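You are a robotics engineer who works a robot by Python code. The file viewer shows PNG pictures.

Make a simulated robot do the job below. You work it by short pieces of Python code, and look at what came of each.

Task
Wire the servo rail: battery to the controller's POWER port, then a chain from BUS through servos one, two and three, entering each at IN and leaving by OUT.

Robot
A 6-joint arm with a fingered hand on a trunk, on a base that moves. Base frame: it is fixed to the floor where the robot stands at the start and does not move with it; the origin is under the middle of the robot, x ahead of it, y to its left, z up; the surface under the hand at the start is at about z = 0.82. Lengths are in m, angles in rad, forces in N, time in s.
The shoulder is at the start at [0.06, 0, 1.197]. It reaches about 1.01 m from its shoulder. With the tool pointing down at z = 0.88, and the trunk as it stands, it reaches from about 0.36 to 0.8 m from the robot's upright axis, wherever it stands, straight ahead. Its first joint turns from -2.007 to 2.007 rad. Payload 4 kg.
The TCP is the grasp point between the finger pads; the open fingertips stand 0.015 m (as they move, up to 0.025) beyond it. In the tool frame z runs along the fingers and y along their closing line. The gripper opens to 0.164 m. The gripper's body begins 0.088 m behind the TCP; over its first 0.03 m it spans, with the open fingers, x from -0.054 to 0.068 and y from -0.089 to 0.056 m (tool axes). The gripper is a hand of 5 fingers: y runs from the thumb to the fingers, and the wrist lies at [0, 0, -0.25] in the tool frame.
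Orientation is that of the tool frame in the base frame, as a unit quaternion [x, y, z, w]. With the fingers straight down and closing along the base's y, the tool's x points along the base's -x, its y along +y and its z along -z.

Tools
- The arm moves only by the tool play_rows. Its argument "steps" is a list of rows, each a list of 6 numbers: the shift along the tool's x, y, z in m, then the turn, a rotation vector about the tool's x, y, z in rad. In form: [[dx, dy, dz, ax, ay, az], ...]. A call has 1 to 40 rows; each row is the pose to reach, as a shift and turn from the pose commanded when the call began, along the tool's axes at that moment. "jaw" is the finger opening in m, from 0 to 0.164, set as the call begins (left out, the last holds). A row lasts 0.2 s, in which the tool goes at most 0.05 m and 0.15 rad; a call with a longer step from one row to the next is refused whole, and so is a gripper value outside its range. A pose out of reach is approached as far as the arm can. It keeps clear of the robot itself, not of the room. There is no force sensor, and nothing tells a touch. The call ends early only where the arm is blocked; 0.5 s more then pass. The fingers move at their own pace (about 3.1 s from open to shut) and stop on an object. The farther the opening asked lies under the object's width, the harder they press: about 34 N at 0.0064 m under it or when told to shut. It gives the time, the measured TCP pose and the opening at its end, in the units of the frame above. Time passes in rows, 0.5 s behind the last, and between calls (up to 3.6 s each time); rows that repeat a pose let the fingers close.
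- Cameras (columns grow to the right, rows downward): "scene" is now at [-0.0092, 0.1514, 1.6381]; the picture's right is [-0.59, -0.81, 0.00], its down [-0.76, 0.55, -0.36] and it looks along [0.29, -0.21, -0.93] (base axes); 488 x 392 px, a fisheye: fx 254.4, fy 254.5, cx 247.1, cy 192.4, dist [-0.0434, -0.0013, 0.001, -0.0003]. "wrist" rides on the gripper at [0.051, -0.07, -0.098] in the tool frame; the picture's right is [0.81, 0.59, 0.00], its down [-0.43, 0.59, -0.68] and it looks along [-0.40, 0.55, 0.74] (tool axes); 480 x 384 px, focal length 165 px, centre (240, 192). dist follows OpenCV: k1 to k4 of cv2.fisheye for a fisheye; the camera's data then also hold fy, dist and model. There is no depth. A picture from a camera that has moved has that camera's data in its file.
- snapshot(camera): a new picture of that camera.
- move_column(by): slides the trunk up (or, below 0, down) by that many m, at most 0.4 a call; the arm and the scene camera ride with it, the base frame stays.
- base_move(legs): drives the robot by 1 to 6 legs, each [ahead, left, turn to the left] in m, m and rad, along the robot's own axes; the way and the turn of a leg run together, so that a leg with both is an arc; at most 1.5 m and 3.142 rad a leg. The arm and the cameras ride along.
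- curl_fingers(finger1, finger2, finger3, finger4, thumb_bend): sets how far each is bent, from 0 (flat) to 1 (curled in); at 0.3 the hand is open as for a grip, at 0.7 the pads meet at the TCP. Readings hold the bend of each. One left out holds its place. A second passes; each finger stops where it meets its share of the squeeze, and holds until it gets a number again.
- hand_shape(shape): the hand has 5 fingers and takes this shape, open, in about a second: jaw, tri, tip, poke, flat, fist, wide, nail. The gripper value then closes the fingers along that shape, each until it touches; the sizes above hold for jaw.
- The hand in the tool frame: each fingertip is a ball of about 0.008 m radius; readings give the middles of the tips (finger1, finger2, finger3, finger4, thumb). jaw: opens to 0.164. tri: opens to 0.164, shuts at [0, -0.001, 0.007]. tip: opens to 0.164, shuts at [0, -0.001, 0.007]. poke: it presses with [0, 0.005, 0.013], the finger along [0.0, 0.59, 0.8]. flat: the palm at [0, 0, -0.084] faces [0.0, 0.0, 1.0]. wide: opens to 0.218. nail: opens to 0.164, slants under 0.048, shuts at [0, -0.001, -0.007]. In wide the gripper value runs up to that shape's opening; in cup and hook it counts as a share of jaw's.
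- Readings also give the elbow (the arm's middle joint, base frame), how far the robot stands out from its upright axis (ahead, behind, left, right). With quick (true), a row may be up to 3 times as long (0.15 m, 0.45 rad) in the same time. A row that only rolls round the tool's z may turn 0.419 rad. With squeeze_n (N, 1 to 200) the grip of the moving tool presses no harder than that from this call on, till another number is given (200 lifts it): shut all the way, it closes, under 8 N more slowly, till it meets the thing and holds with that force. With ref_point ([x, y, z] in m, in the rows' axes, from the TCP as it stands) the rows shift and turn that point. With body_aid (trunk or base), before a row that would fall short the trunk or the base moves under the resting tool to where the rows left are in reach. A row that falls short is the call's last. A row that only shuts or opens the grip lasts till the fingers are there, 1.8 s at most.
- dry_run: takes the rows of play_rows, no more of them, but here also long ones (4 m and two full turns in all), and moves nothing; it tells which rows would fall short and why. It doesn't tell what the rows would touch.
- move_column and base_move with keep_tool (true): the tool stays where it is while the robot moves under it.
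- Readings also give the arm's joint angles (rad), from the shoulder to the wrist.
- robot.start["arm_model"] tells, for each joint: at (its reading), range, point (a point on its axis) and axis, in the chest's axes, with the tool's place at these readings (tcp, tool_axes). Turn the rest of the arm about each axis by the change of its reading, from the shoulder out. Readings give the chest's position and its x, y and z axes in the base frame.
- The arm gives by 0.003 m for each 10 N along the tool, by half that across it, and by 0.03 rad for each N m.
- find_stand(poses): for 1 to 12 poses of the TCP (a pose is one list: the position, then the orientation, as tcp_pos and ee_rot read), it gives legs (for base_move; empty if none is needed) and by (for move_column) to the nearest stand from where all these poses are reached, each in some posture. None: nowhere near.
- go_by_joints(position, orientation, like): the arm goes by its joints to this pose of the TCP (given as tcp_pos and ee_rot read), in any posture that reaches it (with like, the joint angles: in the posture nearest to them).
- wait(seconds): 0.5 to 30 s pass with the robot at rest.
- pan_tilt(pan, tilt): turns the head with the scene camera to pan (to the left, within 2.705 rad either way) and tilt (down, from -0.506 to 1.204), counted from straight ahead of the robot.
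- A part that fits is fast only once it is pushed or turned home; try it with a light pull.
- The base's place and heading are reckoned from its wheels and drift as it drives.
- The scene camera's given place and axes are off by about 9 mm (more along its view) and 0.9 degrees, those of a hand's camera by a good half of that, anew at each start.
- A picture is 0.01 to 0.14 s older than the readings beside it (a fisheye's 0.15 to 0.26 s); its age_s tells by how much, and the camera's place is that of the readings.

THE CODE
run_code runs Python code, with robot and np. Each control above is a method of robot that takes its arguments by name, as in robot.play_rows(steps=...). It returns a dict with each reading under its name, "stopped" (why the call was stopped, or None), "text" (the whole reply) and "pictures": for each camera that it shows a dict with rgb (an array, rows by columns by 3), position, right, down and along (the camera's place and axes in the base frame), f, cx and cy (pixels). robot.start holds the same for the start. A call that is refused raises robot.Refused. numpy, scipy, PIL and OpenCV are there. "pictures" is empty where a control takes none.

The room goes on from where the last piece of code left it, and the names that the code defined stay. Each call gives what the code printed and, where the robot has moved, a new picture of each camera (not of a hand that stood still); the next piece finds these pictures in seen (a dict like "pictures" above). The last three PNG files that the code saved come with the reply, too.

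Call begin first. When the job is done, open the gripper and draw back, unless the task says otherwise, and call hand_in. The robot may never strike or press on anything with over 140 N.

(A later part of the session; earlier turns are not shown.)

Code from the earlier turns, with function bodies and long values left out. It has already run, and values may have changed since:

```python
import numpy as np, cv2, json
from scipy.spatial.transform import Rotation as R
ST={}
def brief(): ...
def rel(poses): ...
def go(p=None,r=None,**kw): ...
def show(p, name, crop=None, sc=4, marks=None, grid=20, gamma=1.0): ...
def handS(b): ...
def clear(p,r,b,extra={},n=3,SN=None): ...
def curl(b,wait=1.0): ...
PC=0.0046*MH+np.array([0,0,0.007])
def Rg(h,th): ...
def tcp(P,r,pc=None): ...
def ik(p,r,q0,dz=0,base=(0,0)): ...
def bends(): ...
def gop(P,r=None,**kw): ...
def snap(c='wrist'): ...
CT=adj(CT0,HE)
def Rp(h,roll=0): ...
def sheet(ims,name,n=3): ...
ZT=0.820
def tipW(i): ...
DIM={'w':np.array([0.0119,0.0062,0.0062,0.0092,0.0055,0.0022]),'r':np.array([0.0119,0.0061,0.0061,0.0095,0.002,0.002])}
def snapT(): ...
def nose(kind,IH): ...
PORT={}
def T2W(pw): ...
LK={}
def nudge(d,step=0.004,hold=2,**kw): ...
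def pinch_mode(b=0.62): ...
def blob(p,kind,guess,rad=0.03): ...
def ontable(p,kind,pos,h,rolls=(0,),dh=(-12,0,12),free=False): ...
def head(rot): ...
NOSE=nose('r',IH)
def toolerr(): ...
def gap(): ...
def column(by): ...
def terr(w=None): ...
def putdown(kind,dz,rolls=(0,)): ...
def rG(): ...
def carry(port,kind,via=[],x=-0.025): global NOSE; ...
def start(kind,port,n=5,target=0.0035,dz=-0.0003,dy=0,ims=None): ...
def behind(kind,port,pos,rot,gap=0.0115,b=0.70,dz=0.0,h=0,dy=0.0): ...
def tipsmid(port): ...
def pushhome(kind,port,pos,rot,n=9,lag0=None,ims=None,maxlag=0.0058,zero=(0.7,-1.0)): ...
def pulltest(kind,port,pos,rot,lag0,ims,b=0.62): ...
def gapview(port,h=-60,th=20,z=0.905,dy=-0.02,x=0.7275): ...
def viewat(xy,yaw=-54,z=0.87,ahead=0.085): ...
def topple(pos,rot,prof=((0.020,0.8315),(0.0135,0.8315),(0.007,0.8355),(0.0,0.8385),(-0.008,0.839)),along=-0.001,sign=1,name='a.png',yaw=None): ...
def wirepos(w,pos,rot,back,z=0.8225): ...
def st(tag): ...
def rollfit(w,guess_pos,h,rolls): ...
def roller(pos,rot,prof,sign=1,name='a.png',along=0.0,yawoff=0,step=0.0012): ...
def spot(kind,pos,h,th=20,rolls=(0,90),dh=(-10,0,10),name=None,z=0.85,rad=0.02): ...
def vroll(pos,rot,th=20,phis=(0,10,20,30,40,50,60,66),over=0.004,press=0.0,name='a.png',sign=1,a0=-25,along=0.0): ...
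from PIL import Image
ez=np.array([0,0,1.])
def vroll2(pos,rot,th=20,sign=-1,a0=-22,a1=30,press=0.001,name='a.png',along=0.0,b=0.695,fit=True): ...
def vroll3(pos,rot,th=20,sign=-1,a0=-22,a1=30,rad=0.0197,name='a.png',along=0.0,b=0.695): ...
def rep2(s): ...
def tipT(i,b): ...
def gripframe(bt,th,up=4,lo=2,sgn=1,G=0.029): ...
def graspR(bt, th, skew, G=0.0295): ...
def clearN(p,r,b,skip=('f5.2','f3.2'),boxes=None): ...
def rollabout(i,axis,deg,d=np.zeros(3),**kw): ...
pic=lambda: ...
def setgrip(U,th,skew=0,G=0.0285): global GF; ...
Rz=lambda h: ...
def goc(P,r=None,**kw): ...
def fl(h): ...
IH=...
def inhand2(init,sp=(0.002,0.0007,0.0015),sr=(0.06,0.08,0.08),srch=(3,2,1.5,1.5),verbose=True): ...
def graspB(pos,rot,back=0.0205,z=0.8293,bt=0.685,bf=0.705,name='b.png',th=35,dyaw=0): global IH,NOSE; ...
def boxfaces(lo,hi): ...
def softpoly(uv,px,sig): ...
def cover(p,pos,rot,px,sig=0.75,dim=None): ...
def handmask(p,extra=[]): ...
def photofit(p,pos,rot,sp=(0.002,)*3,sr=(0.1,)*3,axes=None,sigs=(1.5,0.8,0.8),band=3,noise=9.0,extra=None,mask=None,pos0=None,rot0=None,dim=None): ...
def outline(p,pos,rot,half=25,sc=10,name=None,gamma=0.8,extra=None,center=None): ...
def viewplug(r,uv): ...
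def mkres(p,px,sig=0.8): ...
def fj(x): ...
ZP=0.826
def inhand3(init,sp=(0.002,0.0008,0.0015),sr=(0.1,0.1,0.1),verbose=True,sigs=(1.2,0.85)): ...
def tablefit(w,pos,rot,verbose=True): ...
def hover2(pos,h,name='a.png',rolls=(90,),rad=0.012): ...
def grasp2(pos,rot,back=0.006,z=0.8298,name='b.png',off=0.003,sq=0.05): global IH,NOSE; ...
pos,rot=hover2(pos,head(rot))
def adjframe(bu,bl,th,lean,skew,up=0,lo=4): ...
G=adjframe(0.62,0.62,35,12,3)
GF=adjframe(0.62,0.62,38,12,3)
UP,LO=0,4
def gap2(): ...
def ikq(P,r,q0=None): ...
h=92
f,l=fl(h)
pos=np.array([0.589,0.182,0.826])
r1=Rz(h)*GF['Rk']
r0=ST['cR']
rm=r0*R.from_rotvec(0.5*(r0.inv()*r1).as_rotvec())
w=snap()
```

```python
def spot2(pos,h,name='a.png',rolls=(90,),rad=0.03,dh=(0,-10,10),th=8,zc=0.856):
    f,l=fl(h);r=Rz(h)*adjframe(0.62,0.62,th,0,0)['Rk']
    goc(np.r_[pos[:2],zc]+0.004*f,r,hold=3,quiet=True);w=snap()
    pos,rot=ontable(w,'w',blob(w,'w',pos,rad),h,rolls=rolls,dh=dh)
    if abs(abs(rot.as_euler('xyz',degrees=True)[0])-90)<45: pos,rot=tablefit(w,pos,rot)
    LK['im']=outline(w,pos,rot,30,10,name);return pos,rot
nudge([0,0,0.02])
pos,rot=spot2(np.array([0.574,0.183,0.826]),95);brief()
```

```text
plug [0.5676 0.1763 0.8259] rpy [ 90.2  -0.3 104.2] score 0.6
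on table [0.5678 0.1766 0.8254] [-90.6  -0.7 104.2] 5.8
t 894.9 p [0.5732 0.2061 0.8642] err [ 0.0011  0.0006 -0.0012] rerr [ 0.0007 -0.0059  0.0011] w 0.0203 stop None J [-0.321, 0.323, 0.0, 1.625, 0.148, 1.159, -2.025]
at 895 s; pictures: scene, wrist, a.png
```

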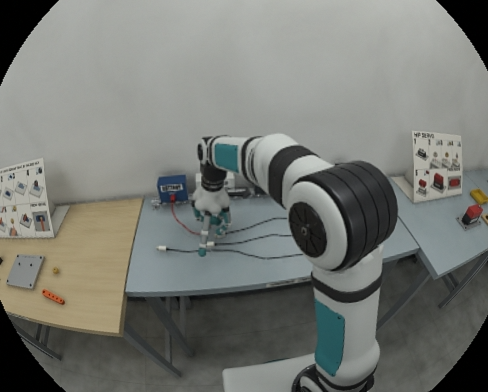

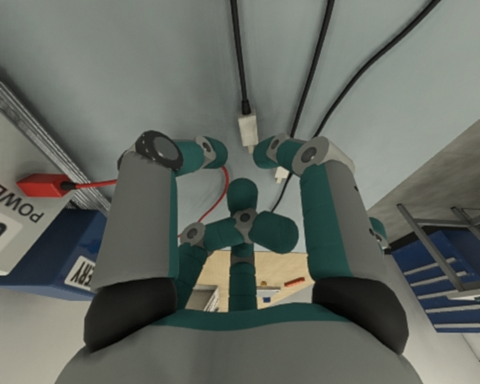

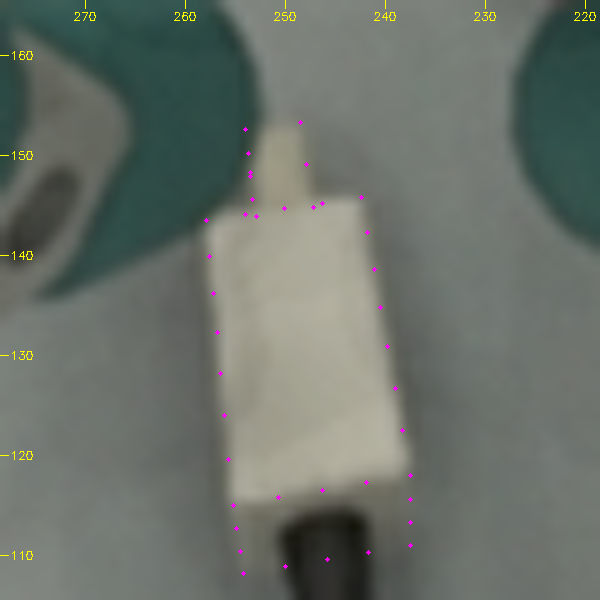

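```python
def graspA(pos,rot,back=0.005,z=0.8300,name='b.png',off=0.003,sq=(0.635,0.65),lift=True):
    global IH,NOSE
    h=head(rot);f,l=fl(h);r=Rz(h)*GF['Rk'];P=np.r_[pos[:2],z]-back*f+0.0148*l;U=GF['U']
    gu=lambda P,**kw:go(tcp(P,r,U),r,quiet=True,**kw)
    curl([GF['bu'],None,None,None,GF['bl']-0.04],0.5)
    gu(P+[0,0,0.04]+off*l)
    gu(P+[0,0,0.016]+off*l,hold=1,step=0.008);e1=terr()
    gu(P+[0,0,0.005]+off*l,hold=2,margin=-3,step=0.004);e2=terr()
    e=0.35*e1+0.65*e2;print('track err',e1*1000,e2*1000)
    gu(P-e+off*l,hold=1,margin=-5,step=0.003)
    gu(P-e+0.0005*l,hold=2,margin=-5,step=0.003)
    w0=snap();tt=lambda:[(np.array([f,l,ez])@(tipW(i)-np.r_[pos[:2],ZT])*1000).round(1) for i in (UP,LO)]+[ST['r']['bend'],gap2()]
    print('err',(terr(w0)-e)*1000,'tips',*tt());sh=lambda w:show(w,None,(211,135,271,195),8,grid=10,gamma=0.8);ims=[sh(w0)]
    curl([None,None,None,None,GF['bl']],0.5);print('tips',*tt());ims.append(sh(snap()))
    for b in sq:
        curl([b,None,None,None,b],0.5);print('tips',*tt());w1=snap();ims.append(sh(w1))
    tp_,tr=T2W(w1);IH=(tr.inv().apply(pos-tp_),tr.inv()*Rp(h,-90));LK['g0']=(w0,pos,Rp(h,-90))
    if lift:
        go(ST['cp']+[0,0,0.015],step=0.005,margin=-6,hold=2,quiet=True);print('tips',*tt());ims.append(sh(snap()))
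    sheet(ims,name,3)
graspA(pos,rot);brief()
```

```text
track err [-0.8033  1.0591 -1.2796] [-0.2766  0.4304 -1.9295]
err [ 1.023  -0.8431  0.3767] tips [-6.5 14.5  9.2] [-14.4 -19.2  13.9] [0.62, 0.04, 0.88, 1.0, 0.57] 34.9
tips [-6.2 15.2  9.3] [-7.5 -8.1 23.7] [0.62, 0.04, 0.88, 1.0, 0.63] 27.4
tips [-3.7 12.8  9.8] [-6.7 -5.9 23.6] [0.63, 0.04, 0.88, 1.0, 0.64] 23.5
tips [-2.6 10.8 12.8] [-2.5 -5.4 23.2] [0.65, 0.04, 0.88, 1.0, 0.65] 19.3
tips [-2.8 12.1 27.9] [-4.7 -7.9 34.7] [0.65, 0.04, 0.88, 1.0, 0.66] 21.2
t 908.0 p [0.5628 0.1794 0.8645] err [ 0.0002 -0.0011 -0.0023] rerr [-0.0005 -0.0037 -0.0039] w 0.0061 stop None J [-0.042, 0.246, 0.0, 1.874, 0.799, 1.084, -2.834]
at 908 s; pictures: scene, wrist, b.png
```

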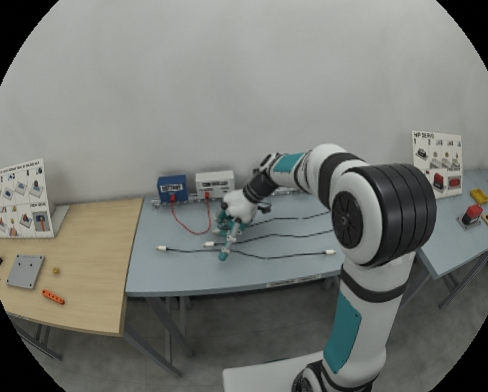

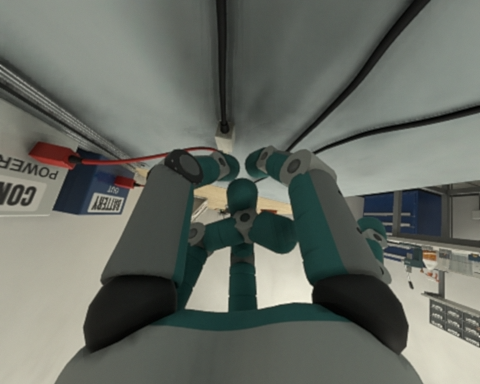

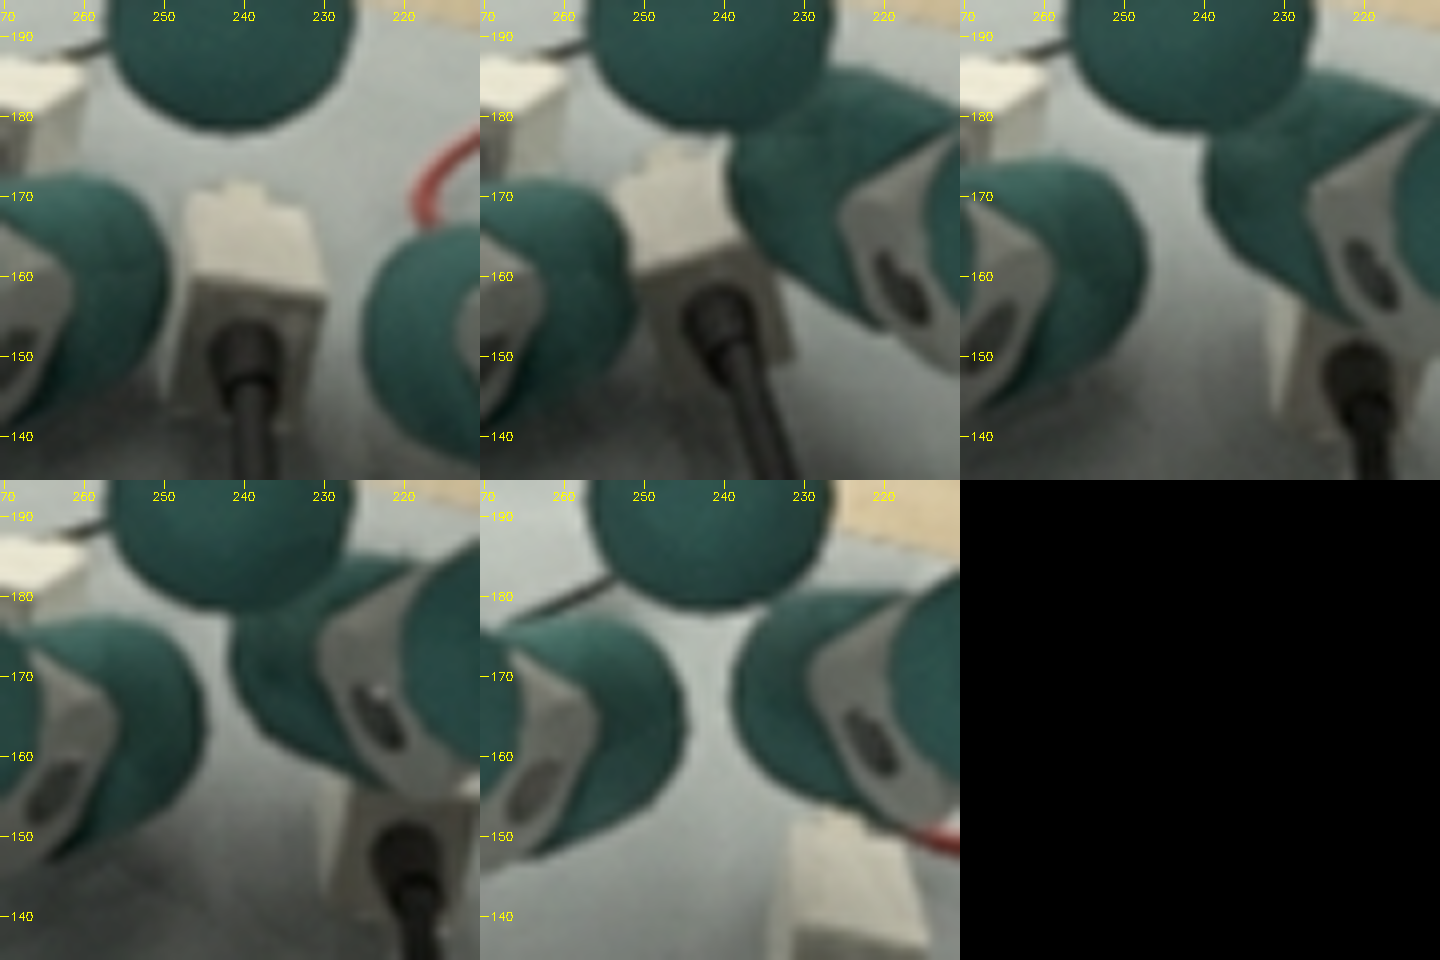

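```python
def graspA(pos,rot,back=0.005,z=0.8298,name='b.png',b0=0.603,sq=(0.62,0.635,0.65),lift=True):
    global IH,NOSE
    h=head(rot);f,l=fl(h);r=Rz(h)*GF['Rk'];P=np.r_[pos[:2],z]-(back+0.002)*f
    curl([b0,None,None,None,b0-0.005],0.5);t=np.array(ST['r']['fingertips']);M=(tipT(0,b0)+tipT(4,b0))/2;print('open',gap2(),((t[UP]+t[LO])/2-M)*1000)
    gu=lambda P,**kw:go(tcp(P,r,M),r,quiet=True,**kw)
    gu(P+[0,0,0.04])
    gu(P+[0,0,0.013],hold=2,step=0.008);e1=terr()
    w0=snap();p0,r0=tablefit(w0,pos,rot);d=((p0-pos)@l)*l;print('lateral',round(d@l*1000,1));P=P+np.clip(d,-0.003,0.003)
    gu(P+[0,0,0.005]-e1,hold=2,margin=-3,step=0.004);e2=terr()
    e=0.35*e1+0.65*e2;print('track err',e1*1000,e2*1000)
    gu(P-e,hold=2,margin=-5,step=0.003)
    w0=snap();tt=lambda:[(np.array([f,l,ez])@(tipW(i)-np.r_[pos[:2],ZT])*1000).round(1) for i in (UP,LO)]+[ST['r']['bend'],gap2()]
    print('err',(terr(w0)-e)*1000,'tips',*tt());sh=lambda w:show(w,None,(211,135,271,195),7,grid=10,gamma=0.8);ims=[sh(w0)]
    for b in sq:
        curl([b,None,None,None,b],0.5);print('tips',*tt());w1=snap();ims.append(sh(w1))
    tp_,tr=T2W(w1);IH=(tr.inv().apply(pos-tp_),tr.inv()*Rp(h,-90));LK['g0']=(w0,pos,Rp(h,-90))
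    if lift:
        go(ST['cp']+[0,0,0.015],step=0.005,margin=-6,hold=2,quiet=True);print('tips',*tt());ims.append(sh(snap()))
    sheet(ims,name,3)
curl([0.58,None,None,None,0.58],0.5);nudge([0,0,0.015])
pos,rot=spot2(pos+[0.015,0.0,0],100)
GF=adjframe(0.62,0.62,38,0,0)
graspA(pos,rot);brief()
```

```text
plug [0.5831 0.1835 0.8259] rpy [89.7 -0.1 99.7] score 0.69
on table [0.583  0.1834 0.8262] [-90.3  -0.2  99.7] 4.5
open 33.7 [ 0.353  -0.9735  0.564 ]
on table [0.5829 0.1865 0.825 ] [-90.2   0.7  99.8] 6.3
lateral -0.4
track err [-0.1941 -0.01   -1.3026] [-0.0835 -0.6413 -0.2398]
err [-0.0677  0.629   0.4026] tips [-6.9 15.1  7.9] [ -8.2 -18.5   8.6] [0.6, 0.04, 0.88, 1.0, 0.59] 33.7
tips [-5.8 13.4 10.2] [ -4.3 -14.5  11.4] [0.62, 0.04, 0.88, 1.0, 0.62] 27.9
tips [-5.9 11.3  9.2] [-6.7 -9.6 25.1] [0.62, 0.04, 0.88, 1.0, 0.62] 26.3
tips [ 0.6 16.2 14. ] [-2.6 -8.6 22.6] [0.63, 0.04, 0.88, 1.0, 0.64] 26.4
tips [-1.4  9.2 28.8] [-0.4 -3.5 44. ] [0.65, 0.04, 0.88, 1.0, 0.91] 19.8
t 925.5 p [0.5827 0.1901 0.8623] err [ 0.0003 -0.0002 -0.002 ] rerr [-0.0001 -0.0044 -0.0031] w 0.006 stop None J [-0.068, 0.389, 0.0, 1.669, 0.705, 1.244, -2.588]
at 925 s; pictures: scene, wrist, a.png, b.png
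```

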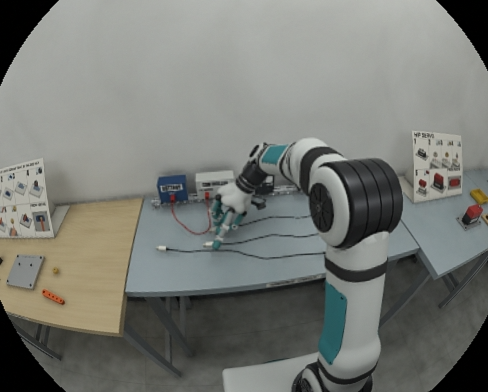

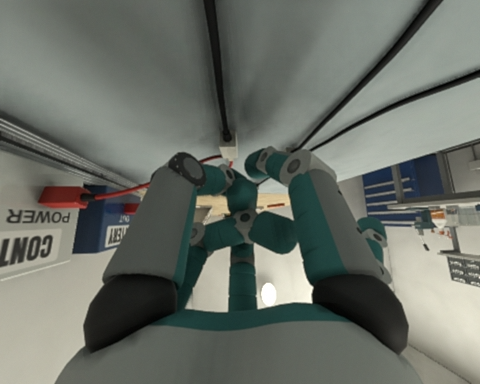

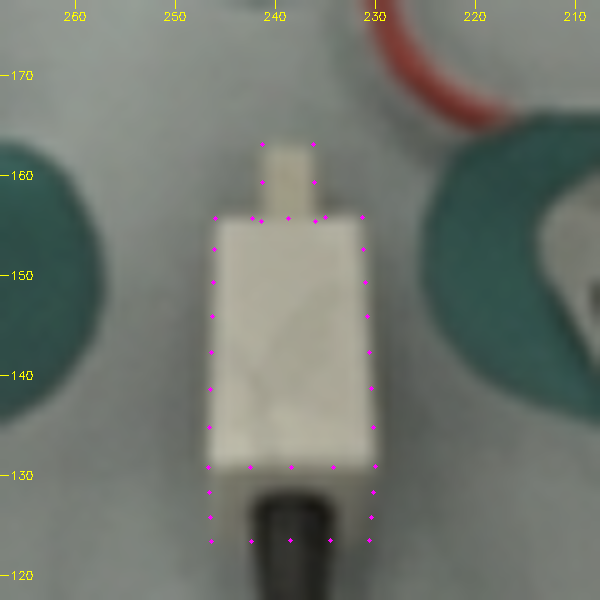

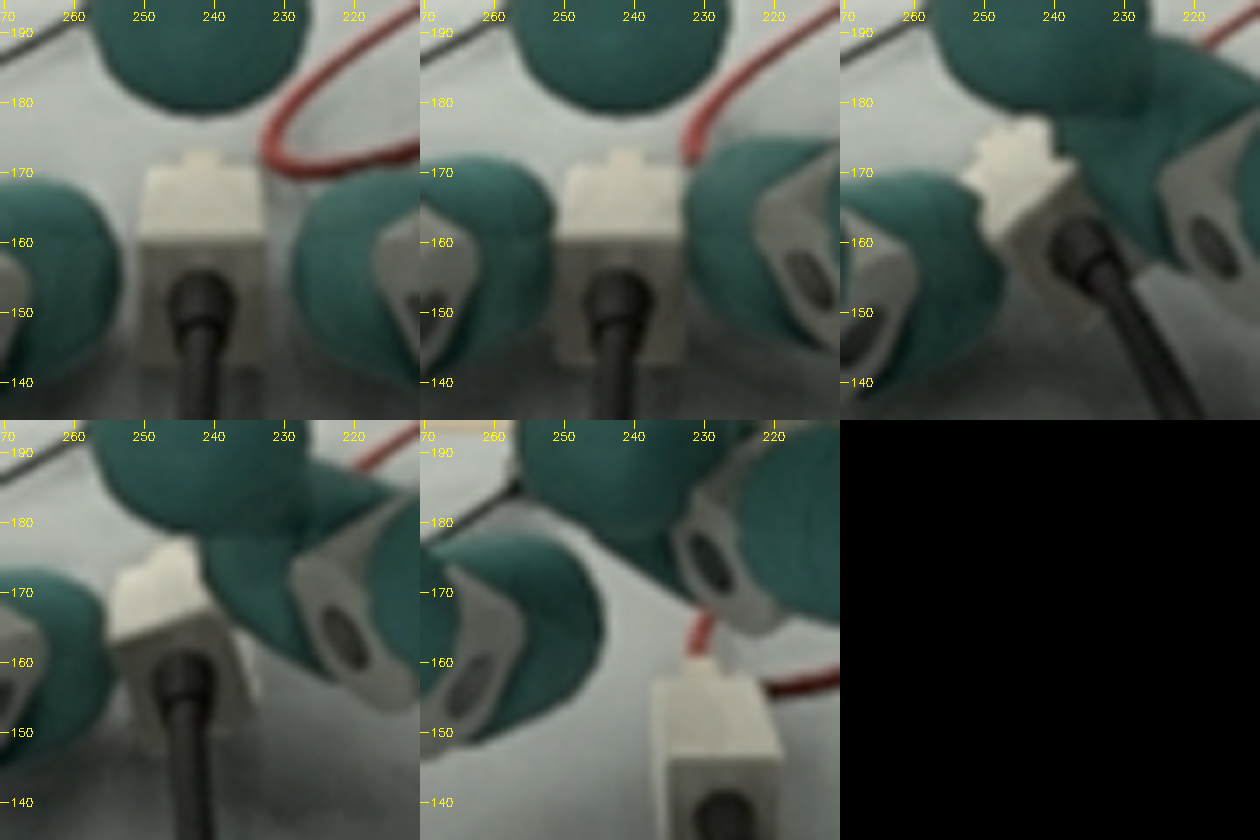

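```python
curl([0.5,None,None,None,0.45],2.5);goc([0.55,0.13,0.96],Rz(95)*adjframe(0.62,0.62,10,0,0)['Rk'],quiet=True)
curl([0,None,0.45,None,None],3.5);curl([None,1.0,None,None,None],5.0);print(ST['r']['bend'])
r1=Rg(95,20);r0=ST['cR'];rm=r0*R.from_rotvec(0.5*(r0.inv()*r1).as_rotvec())
gop([0.55,0.13,0.96],rm,quiet=True);gop([0.57,0.14,0.90],r1,quiet=True);column(0.08)
curl([None,None,0.62,None,0.62],1.0);UP,LO=4,2
GF=dict(C=PC.copy(),Rp=Rg(0,35),Rk=Rg(0,35))
pos,rot=spot('w',pos+[0.012,0.002,0],97,th=35,rolls=(90,),z=0.848);w=snap();pos,rot=tablefit(w,pos,rot);outline(w,pos,rot,name='a.png')
def graspS(pos,rot,back=0.005,z=0.8296,dyaw=-5,bt=0.675,bf=0.715,name='b.png',lat=0.0015,th=38,lift=0.012):
    global IH,NOSE
    h=head(rot);f,l=fl(h);r=Rg(h+dyaw,th);P=np.r_[pos[:2],z]-back*f+lat*l
    curl([None,None,0.635,None,0.64],0)
    gop(P+[0,0,0.014],r,quiet=True,hold=1,step=0.008);e1=terr()
    gop(P+[0,0,0.0045],r,hold=2,margin=-3,step=0.004,quiet=True);e2=terr()
    e=0.35*e1+0.65*e2;print('track err',e1*1000,e2*1000)
    gop(P-e+0.001*ez,r,hold=1,margin=-4,step=0.004,quiet=True)
    curl([None,None,None,None,bt],0)
    gop(P-e,r,hold=2,margin=-4,step=0.004,quiet=True)
    tt=lambda:[(np.array([f,l,ez])@(tipW(i)-np.r_[pos[:2],ZT])*1000).round(1) for i in (4,2)]+[ST['r']['bend'],gap()]
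    w0=snap();print('err',(terr(w0)-e)*1000,'tips',*tt());p0,r0=tablefit(w0,pos,rot);ims=[outline(w0,p0,r0,22,9)]
    curl([None,None,bf,None,None],1.0);print('tips',*tt())
    w1=snap();p1,r1,inf=photofit(w1,p0,r0,sp=(0.002,0.002,0.0012),sr=(0.1,0.1,0.1),sigs=(2,1.2,0.85));ims.append(outline(w1,p1,r1,22,9));print('closed',p1,r1.as_euler('xyz',degrees=True).round(1))
    tp_,tr=T2W(w1);IH=(tr.inv().apply(p1-tp_),tr.inv()*r1)
    go(ST['cp']+[0,0,lift],step=0.004,margin=-5,hold=2,quiet=True)
    IH,p,q=inhand3(IH);ims.append(outline(q,*IH,22,9));NOSE=nose('w',IH);print(ST['r']['bend'])
    sheet(ims,name,3)
graspS(pos,rot)
```

```text
[0.02, 0.9, 0.45, 1.0, 0.45]
chest [0.1361, -0.1246, 0.984] []
t 949.5 p [0.5698 0.1411 0.9054] err [-0.0001  0.0009 -0.0003] rerr [ 0.0016 -0.0041 -0.0008] w 0.1 stop None J [-0.105, 0.312, 0.0, 1.777, 0.407, 1.073, -0.496]
plug [0.5921 0.1908 0.8262] rpy [ 90.3  -0.9 102.1] score 0.51
on table [0.5924 0.1915 0.8257] [-90.7   0.7 100.9] 7.4
track err [-0.6297  2.7574  2.377 ] [-0.4005  0.4868  0.8807]
err [ 0.6938 -0.5375  0.0502] tips [-5.3 14.2 10.1] [ -9.4 -19.3   9. ] [0.02, 0.9, 0.64, 1.0, 0.69] 33.8
on table [0.5921 0.1967 0.8273] [-88.2  -0.9 120.7] 17.2
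tips [-8.1  7.6 16.9] [ -6.5 -15.2   9.2] [0.02, 0.9, 0.64, 1.0, 0.85] 24.1
closed [0.5875 0.197  0.8266] [-73.7   7.7 102.9]
in hand: rel tips [11.4  7.2 -5.9] rpy [-84.4   7.3 -18.6] nose [29.4  1.2 -8.4] n 514 rms 15.6 line [ 1.7 22.2  1.3] sd [0.8 0.7 0.8]
[0.02, 0.9, 0.68, 1.0, 0.69]
at 963 s; pictures: scene, wrist, a.png, b.png
```

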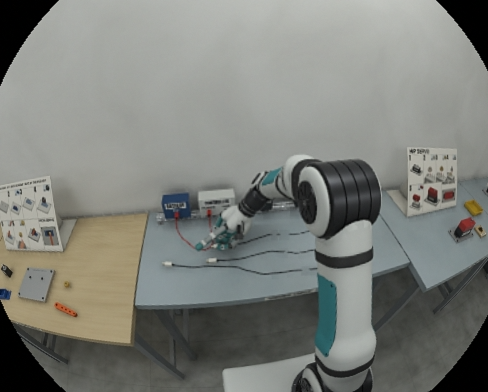

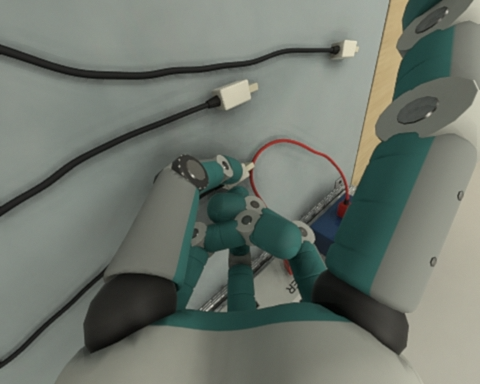

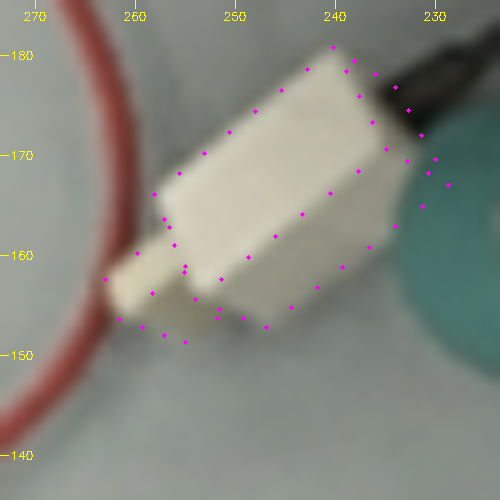

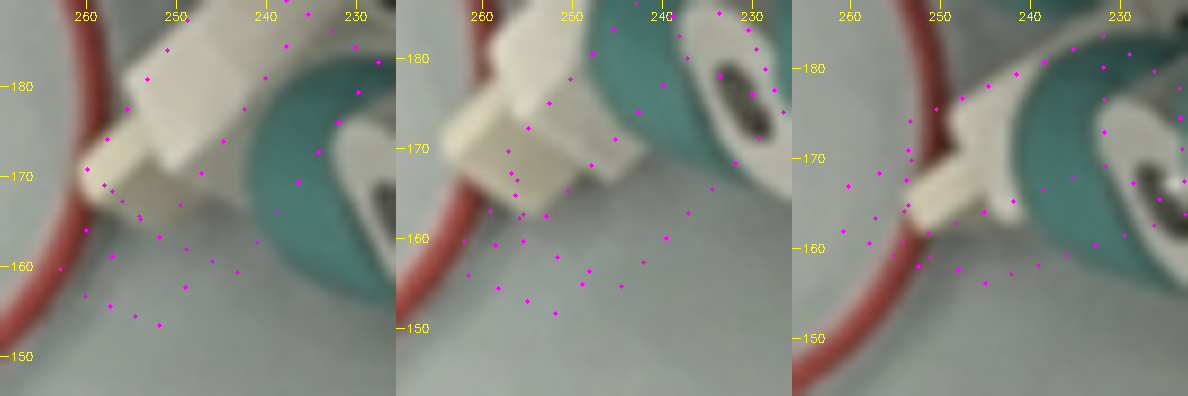

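```python
print(ST['r']['text'])
nudge([-0.01,-0.01,0.02],margin=-5);print(ST['r']['bend'],ST['r']['fingertips'][4])
r=curl([None,0.84,0.62,1.0,0.62],2.0);print(r['bend'],(np.array(r['fingertips'])*1000).round(1).tolist())
pos,rot=spot('w',pos+[-0.002,0.003,0],100,th=35,rolls=(90,),z=0.848);w=snap();pos,rot=tablefit(w,pos,rot);outline(w,pos,rot,name='a.png')
```

```text
time_s: 963.0
tcp_pos: [0.6438, 0.2295, 0.8496]
ee_rot: [0.387, 0.863, 0.218, -0.241]
gripper_width: 0.0998
shape: fingers
bend: [0.02, 0.9, 0.68, 1.0, 0.69]
fingertips: [[0.1112, -0.0356, -0.0103], [-0.0082, -0.0127, -0.0276], [-0.0097, 0.008, 0.0061], [0.0214, 0.007, -0.0532], [-0.0008, -0.0125, 0.006]]
joint angles: [-0.058, 0.515, 0.0, 1.738, 0.775, 1.077, -0.808]
elbow: [0.3858, -0.0337, 1.2664]
joints allow a turn about the tool's z of: [3.665, -2.094]
trunk travel left (down, up): [-0.512, 0.478]
robot x, y, heading: [0.1347, -0.1259, 0.308]
stands out: [0.664, 0.346, 0.308, 0.308]
chest position: [0.1364, -0.1246, 0.984]
chest axes: [[0.9527, 0.3039, -0.0017], [-0.3039, 0.9527, -0.001], [0.0013, 0.0015, 1.0]]
head pan, tilt: [-0.15, 0.649]
[0.02, 0.9, 0.68, 1.0, 0.69] [0.0001, -0.0118, 0.005]
[0.02, 0.84, 0.62, 1.0, 0.62] [[111.2, -35.6, -10.3], [-8.4, -10.2, -14.5], [-14.2, 18.7, 7.0], [19.6, 7.5, -46.8], [0.4, -23.0, 5.1]]
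plug [0.5903 0.192  0.8262] rpy [90.3 -1.7 96.1] score 0.49
on table [0.5906 0.193  0.8258] [-90.5   1.1  94.2] 9.3
at 969 s; pictures: scene, wrist, a.png
```

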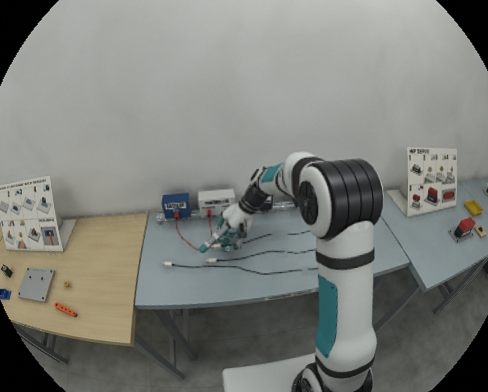

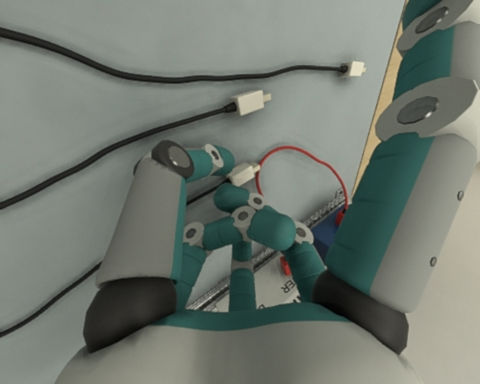

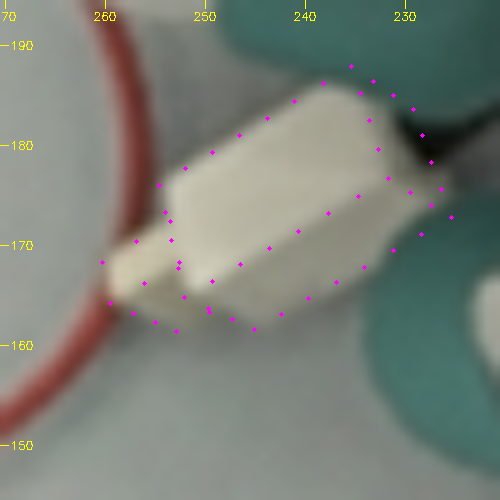

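```python
nudge([-0.01,-0.02,0.03]);curl([None,None,0.5,None,0.5],1.0);curl([0,0,None,None,None],4.5);curl([None,None,0.62,None,0.62],1.0);print(ST['r']['bend'])
def graspS(pos,rot,back=0.004,z=0.8296,dyaw=-5,bt=0.68,bf=0.715,name='b.png',lat=0.0012,th=35,lift=0.012):
    global IH,NOSE
    h=head(rot);f,l=fl(h);r=Rg(h+dyaw,th);P=np.r_[pos[:2],z]-back*f+lat*l
    gop(P+[0,0,0.018]+0.003*l,r,quiet=True,hold=1,step=0.008);e1=terr()
    curl([None,None,0.62,None,None],0);curl([None,None,None,None,bt],0.5);print(ST['r']['bend'])
    gop(P+[0,0,0.0045]+0.003*l,r,hold=2,margin=-3,step=0.004,quiet=True);e2=terr()
    e=0.35*e1+0.65*e2;print('track err',e1*1000,e2*1000)
    gop(P-e+0.003*l,r,hold=1,margin=-4,step=0.004,quiet=True)
    gop(P-e,r,hold=2,margin=-4,step=0.004,quiet=True)
    tt=lambda:[(np.array([f,l,ez])@(tipW(i)-np.r_[pos[:2],ZT])*1000).round(1) for i in (4,2)]+[ST['r']['bend'],gap()]
    w0=snap();print('err',(terr(w0)-e)*1000,'tips',*tt())
    p0,r0,_=photofit(w0,pos,Rp(h,-90),sp=(0.003,0.003,0.0005),sr=(0.01,0.06,0.01),sigs=(2,1.2,0.85));ims=[outline(w0,p0,r0,22,9)]
    curl([None,None,bf,None,None],1.0);print('tips',*tt())
    w1=snap();p1,r1,inf=photofit(w1,p0,r0,sp=(0.002,0.002,0.0012),sr=(0.1,0.06,0.06),sigs=(2,1.2,0.85));ims.append(outline(w1,p1,r1,22,9));print('closed',p1,r1.as_euler('xyz',degrees=True).round(1))
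    tp_,tr=T2W(w1);IH=(tr.inv().apply(p1-tp_),tr.inv()*r1)
    go(ST['cp']+[0,0,lift],step=0.004,margin=-5,hold=2,quiet=True)
    IH,p,q=inhand3(IH);ims.append(outline(q,*IH,22,9));NOSE=nose('w',IH);print(ST['r']['bend'])
    sheet(ims,name,3)
graspS(pos,rot)
```

```text
[0.02, 0.02, 0.62, 1.0, 0.61]
[0.02, 0.02, 0.62, 1.0, 0.68]
track err [-0.0077 -0.0477  0.6303] [1.5106 1.0118 1.4249]
err [-0.998  -0.4564  1.8363] tips [-2.6 14.2 12.6] [ -9.8 -19.8  10. ] [0.02, 0.02, 0.62, 1.0, 0.68] 34.9
tips [-5.  15.4 13.4] [-3.  -9.5  8.5] [0.02, 0.02, 0.66, 1.0, 0.67] 25.4
closed [0.5869 0.1906 0.8224] [-75.3  25.7  81.8]
in hand: rel tips [ 5.5 -6.1 -6.9] rpy [-81.1  16.9 -18.9] nose [ 23.1  -6.7 -14.1] n 335 rms 16.8 line [ 2.  16.1  1.3] sd [0.8 0.4 0.7]
[0.02, 0.02, 0.71, 1.0, 0.67]
at 992 s; pictures: scene, wrist, b.png
```

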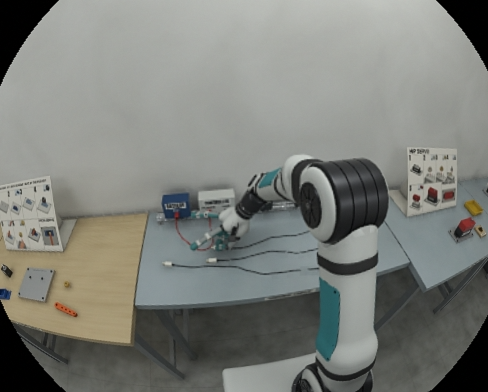

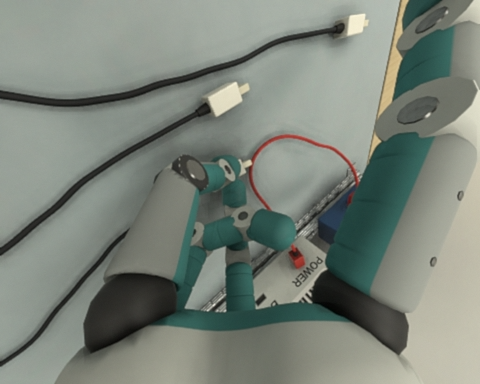

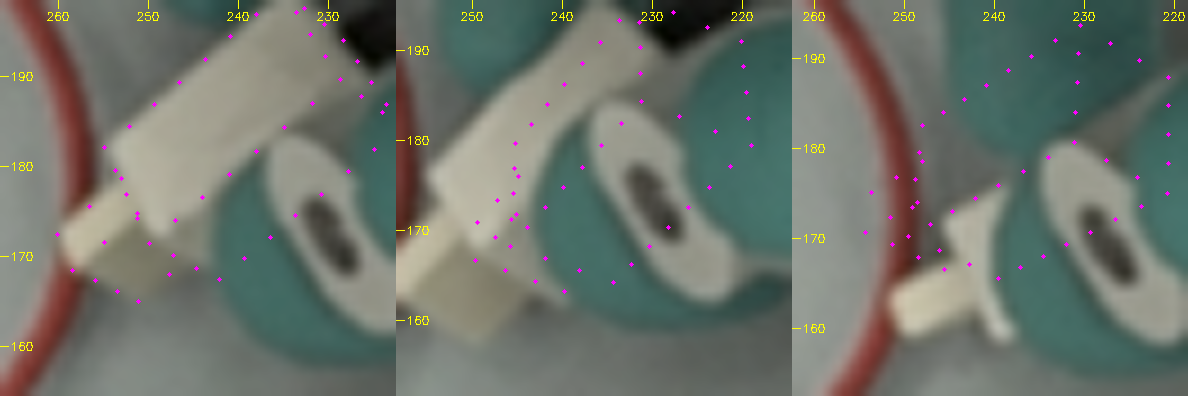

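```python
def tips2(piv,f,n,idx): return [(np.array([f,n,ez])@(tipW(i)-piv)*1000).round(1) for i in idx]
def vroll4(pos,rot,th=-6,a0=-22,a1=26,rad=0.0198,name='a.png',along=0.003,b=0.692,b3=0.56):
    h=head(rot);f,n=fl(h)
    curl([None,b,b3,None,b],0.5);t=np.array(ST['r']['fingertips']);M=(tipT(1,b)+tipT(4,b))/2;print('gap',np.linalg.norm(t[1]-t[4])*1000,ST['r']['bend'])
    R0=Rz(h)*adjframe(b,b,th,0,0,up=4,lo=1)['Rk']
    piv=np.r_[pos[:2],ZT]+0.0065*n+along*f;Rf=lambda a:R.from_rotvec(-f*np.radians(a))
    def pose(a,u,z,e=np.zeros(3),pt=M):
        r=Rf(a)*R0;return tcp(piv+u*n+z*ez-e,r,pt),r
    plan=[(a0,-0.0125,rad),(a0,-0.0095,rad-0.0007)]+[(a,rad*np.sin(np.radians(a))+0.001+0.002*i/4,rad*np.cos(np.radians(a))) for i,a in enumerate(np.linspace(a0,a1,5))]
    ps=[pose(*x) for x in plan];tx=robot.dry_run(steps=rel(ps))['text'];print(tx[:150].split('\n')[0],clear(*ps[0],bends()))
    if 'every row' not in tx: return
    rep=lambda s:print(s,*tips2(piv,f,n,(1,4,2)),round(np.linalg.norm(tipW(1)-tipW(4))*1000,1),ST['r']['bend'],'err',(np.array([f,n,ez])@(ST['p']-ST['cp'])*1000).round(1))
    go(*pose(a0,-0.014,0.045),quiet=True);go(*pose(a0,-0.0135,0.027),hold=2,quiet=True,step=0.005);e=terr();print('err',e*1000);ims=[]
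    pic=lambda:ims.append(show(snap(),None,(210,150,280,220),4,grid=10))
    pic();rep('above')
    for a,u,z in plan:
        go(*pose(a,u,z,e),step=0.002,astep=0.05,quiet=True,margin=-3);pic();rep(round(a))
    sheet(ims,name,4);LK['vr']=(piv,f,n,rep,R0,e);return piv+0.006*n
curl([None,None,0.6,None,0.62],0.5);nudge([0,0,0.02],margin=-5);column(0.15)
pos,rot=spot('w',pos+[-0.003,0.0,0],96,th=25,rolls=(90,),z=0.848);w=snap();pos,rot=tablefit(w,pos,rot);outline(w,pos,rot,name='b.png');brief()
```

```text
chest [0.1376, -0.1246, 1.1332] []
t 999.3 p [0.587  0.1905 0.8687] err [-0.0003  0.0001  0.    ] rerr [0. 0. 0.] w 0.0983 stop None J [-0.086, 0.695, 0.0, 1.817, 0.915, 0.801, -0.927]
plug [0.5844 0.192  0.8262] rpy [90.5 -1.3 86. ] score 0.54
on table [0.5848 0.1926 0.8259] [-90.8   0.6  85. ] 7.2
t 1000.4 p [0.5832 0.1738 0.8577] err [ 0.0018 -0.0017  0.0014] rerr [ 0.0008 -0.0064 -0.0042] w 0.0983 stop None J [-0.126, 0.689, 0.0, 1.792, 0.667, 0.757, -0.805]
at 1000 s; pictures: scene, wrist, b.png
```

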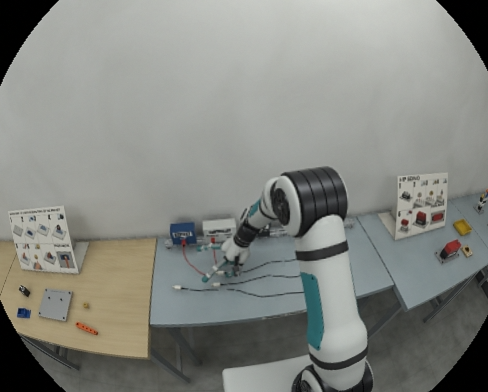

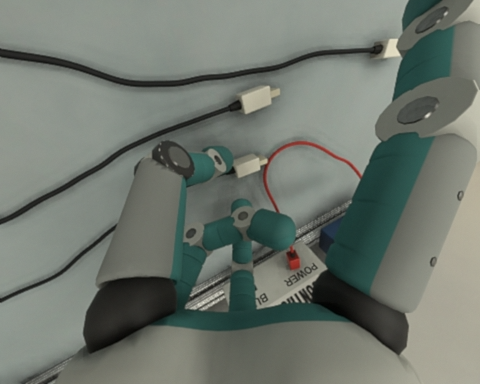

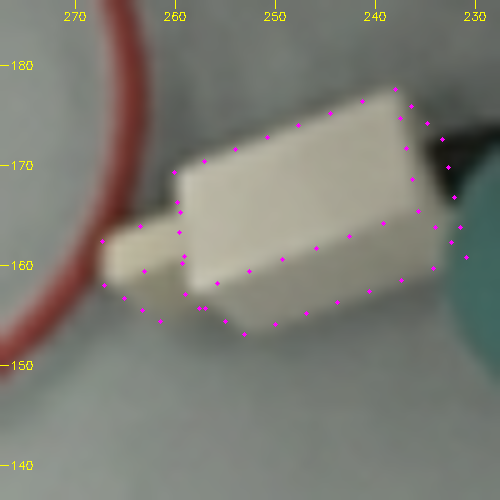

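```python
nudge([0,0,0.02]);gop(np.r_[pos[:2],0.885],Rz(85)*adjframe(0.69,0.69,0,0,0,up=4,lo=1)['Rk'],quiet=True)
curl([None,0.6,0.56,None,None],3.0)
g=vroll4(pos,rot)
```

```text
gap 19.35096896798711 [0.01, 0.69, 0.56, 1.0, 0.69]
every row is in reach [(np.float64(6.9), 'table', 'f3.2'), (np.float64(29.6), 'wall', 'wrist'), (np.float64(35.3), 'ctl', 'palm')]
err [ 1.1865 -0.5486 -0.2033]
above [ -0.6 -24.3  24.4] [-0.3 -5.9 30.3] [-34.4 -36.1  22. ] 19.4 [0.01, 0.69, 0.56, 1.0, 0.69] err [-0.4 -1.4 -0.3]
-22 [ -1.6 -21.8  19.1] [-1.3 -3.3 25. ] [-35.4 -33.5  16.7] 19.4 [0.01, 0.69, 0.56, 1.0, 0.69] err [-1.8 -1.   1.4]
-22 [ -2.6 -18.6  18.1] [-2.3 -0.1 24. ] [-36.4 -30.4  15.7] 19.4 [0.01, 0.69, 0.56, 1.0, 0.69] err [-2.8 -0.8  1.1]
-22 [ -1.  -15.9  15.5] [-0.7  2.6 21.4] [-34.8 -27.7  13.1] 19.4 [0.01, 0.69, 0.56, 1.0, 0.69] err [-1.2 -1.2 -0.8]
-10 [ -1.6 -10.6  18.6] [-1.5  8.1 21.4] [-35.6 -23.3  19.4] 18.9 [0.01, 0.69, 0.56, 1.0, 0.69] err [-2.  -0.8 -0.1]
2 [-0.5 -6.3 21.9] [-0.8 12.2 20.3] [-34.5 -18.5  25.2] 18.6 [0.01, 0.69, 0.56, 1.0, 0.7] err [-1.  -1.   1.1]
14 [-0.7 -0.2 22.6] [-0.3 17.  19.2] [-34.2 -12.3  28.9] 17.6 [0.01, 0.69, 0.56, 1.0, 0.68] err [-0.6 -0.8  1. ]
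26 [-1.2  3.  23.3] [-0.6 20.7 14.8] [-34.9  -5.8  31.9] 19.7 [0.01, 0.68, 0.56, 1.0, 0.69] err [-1.4 -0.8  1.3]
at 1021 s; pictures: scene, wrist, a.png
```

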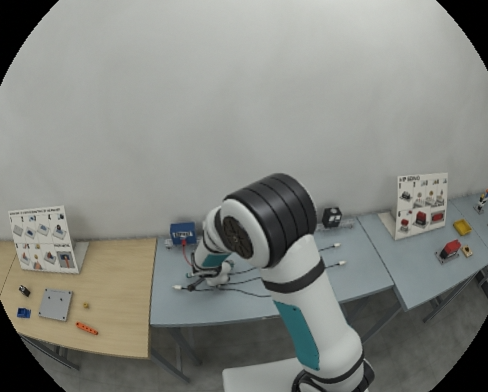

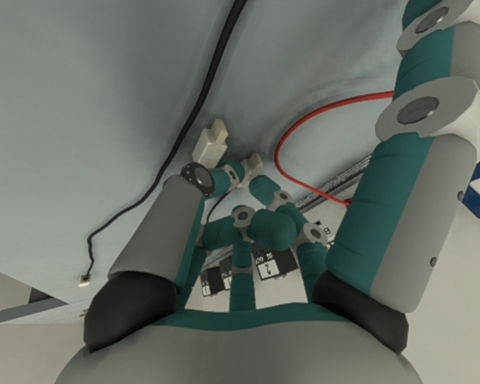

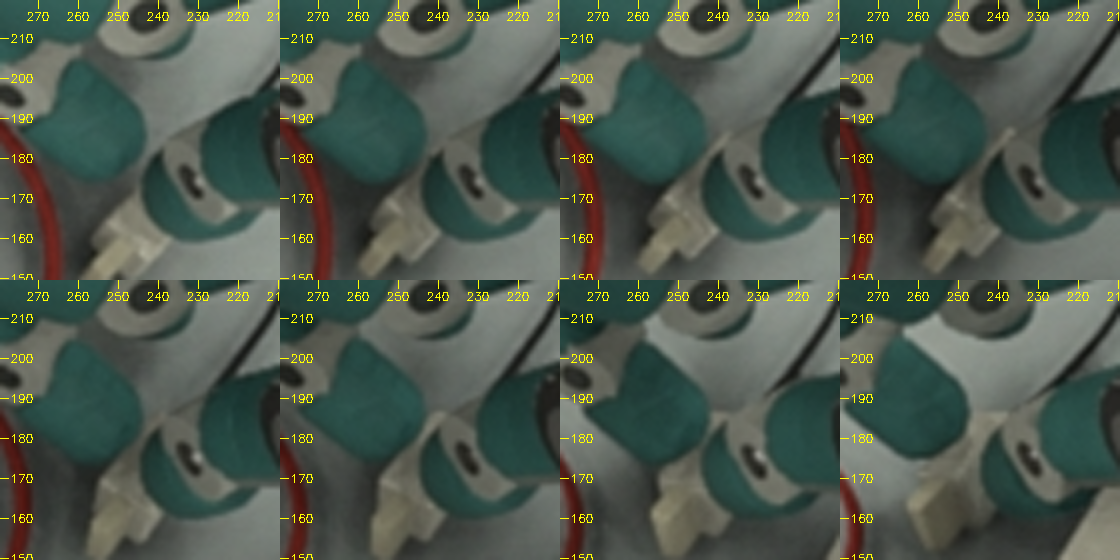

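```python
def vroll5(pos,rot,plan,th=-6,name='a.png',along=0.003,b=0.684,b3=0.56):
    h=head(rot);f,n=fl(h)
    curl([None,b,b3,None,b],0.5);t=np.array(ST['r']['fingertips']);M=(tipT(1,b)+tipT(4,b))/2;print('gap',np.linalg.norm(t[1]-t[4])*1000,ST['r']['bend'])
    R0=Rz(h)*adjframe(b,b,th,0,0,up=4,lo=1)['Rk']
    piv=np.r_[pos[:2],ZT]+0.0065*n+along*f;Rf=lambda a:R.from_rotvec(-f*np.radians(a))
    def pose(a,u,z,e=np.zeros(3),pt=M):
        r=Rf(a)*R0;return tcp(piv+u*1e-3*n+z*1e-3*ez-e,r,pt),r
    ps=[pose(*x) for x in plan];tx=robot.dry_run(steps=rel(ps))['text']
    if 'every row' not in tx: raise RuntimeError(tx)
    rep=lambda s:print(s,*tips2(piv,f,n,(1,4)),round(np.linalg.norm(tipW(1)-tipW(4))*1000,1),ST['r']['bend'],'err',(np.array([f,n,ez])@(terr()-LK['e0'])*1000).round(1))
    a0,u0,z0=plan[0];go(*pose(a0,u0,45),quiet=True);go(*pose(a0,u0,30),hold=1,quiet=True,step=0.005);e1=terr();go(*pose(a0,u0,z0+7,e1),hold=2,quiet=True,step=0.005);e=LK['e0']=0.6*terr()+0.4*e1;print('err',e*1000);ims=[]
    pic=lambda:ims.append(show(snap(),None,(215,145,280,210),5,grid=10))
    pic();rep('above')
    for a,u,z in plan:
        go(*pose(a,u,z,e),step=0.002,astep=0.05,quiet=True,margin=-3);pic();rep((a,u,z))
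    sheet(ims,name,4);LK['vr']=(piv,f,n,rep,pose,e)
go(ST['cp']+[0.01,0,0.03],quiet=True,margin=-3)
def spot3(pos,h,name='b.png',rad=0.02):
    f,l=fl(h);r=Rz(h)*adjframe(0.69,0.69,10,0,0,up=4,lo=1)['Rk']
    gop(np.r_[pos[:2],0.852]-0.016*f-0.004*l,r,hold=3,quiet=True);w=snap()
    pos,rot=ontable(w,'w',blob(w,'w',pos,rad),h,rolls=(90,),dh=(-10,0,10));pos,rot=tablefit(w,pos,rot);outline(w,pos,rot,name=name);return pos,rot
pos,rot=spot3(pos+[-0.01,0,0],90)
PLAN=[(-20,-10.5,15.5),(-20,-7.5,15.5),(-15,-4.5,16.5),(-5,-1,17.5),(5,2,17.5),(15,5.5,17),(24,8,16)]
vroll5(pos,rot,PLAN)
```

```text
plug [0.5752 0.1981 0.826 ] rpy [90.2  0.7 90.7] score 0.38
on table [0.5751 0.1928 0.8263] [-90.4  -0.2  90.2] 8.2
gap 23.21594279799983 [0.01, 0.68, 0.56, 1.0, 0.68]
err [ 0.7011 -1.3551  0.3395]
above [ -0.1 -22.1  21. ] [ 0.  -0.1 28.4] 23.2 [0.01, 0.68, 0.56, 1.0, 0.68] err [-0.  -0.3  0.9]
(-20, -10.5, 15.5) [ -1.  -22.4  12.5] [-1.1 -1.1 21.2] 23.0 [0.01, 0.68, 0.56, 1.0, 0.67] err [-0.5 -0.3  0.7]
(-20, -7.5, 15.5) [ -0.1 -19.7  12.6] [-0.9 -0.6 20.9] 20.8 [0.01, 0.67, 0.56, 1.0, 0.69] err [-0.7 -0.6  1.3]
(-15, -4.5, 16.5) [  0.1 -16.2  17.7] [ 0.   5.  21.5] 21.6 [0.01, 0.68, 0.56, 1.0, 0.7] err [ 0.5 -0.   2.5]
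(-5, -1, 17.5) [  0.6 -13.1  18.4] [ 0.2  8.1 19.5] 21.2 [0.01, 0.68, 0.56, 1.0, 0.69] err [ 0.7 -0.4  1.8]
(5, 2, 17.5) [ -0.5 -10.1  18.6] [-1.7 12.1 17.4] 22.2 [0.01, 0.67, 0.56, 1.0, 0.7] err [-1.1  0.9  1.5]
(15, 5.5, 17) [-0.  -6.7 19.2] [ 0.3 17.  12.1] 24.7 [0.01, 0.68, 0.56, 1.0, 0.68] err [ 0.  -0.5 -0.4]
(24, 8, 16) [-5.7 -2.9 21.5] [-0.6 19.6 10. ] 25.8 [0.01, 0.68, 0.56, 1.0, 0.69] err [-1.8 -0.   1.1]
at 1036 s; pictures: scene, wrist, b.png, a.png
```

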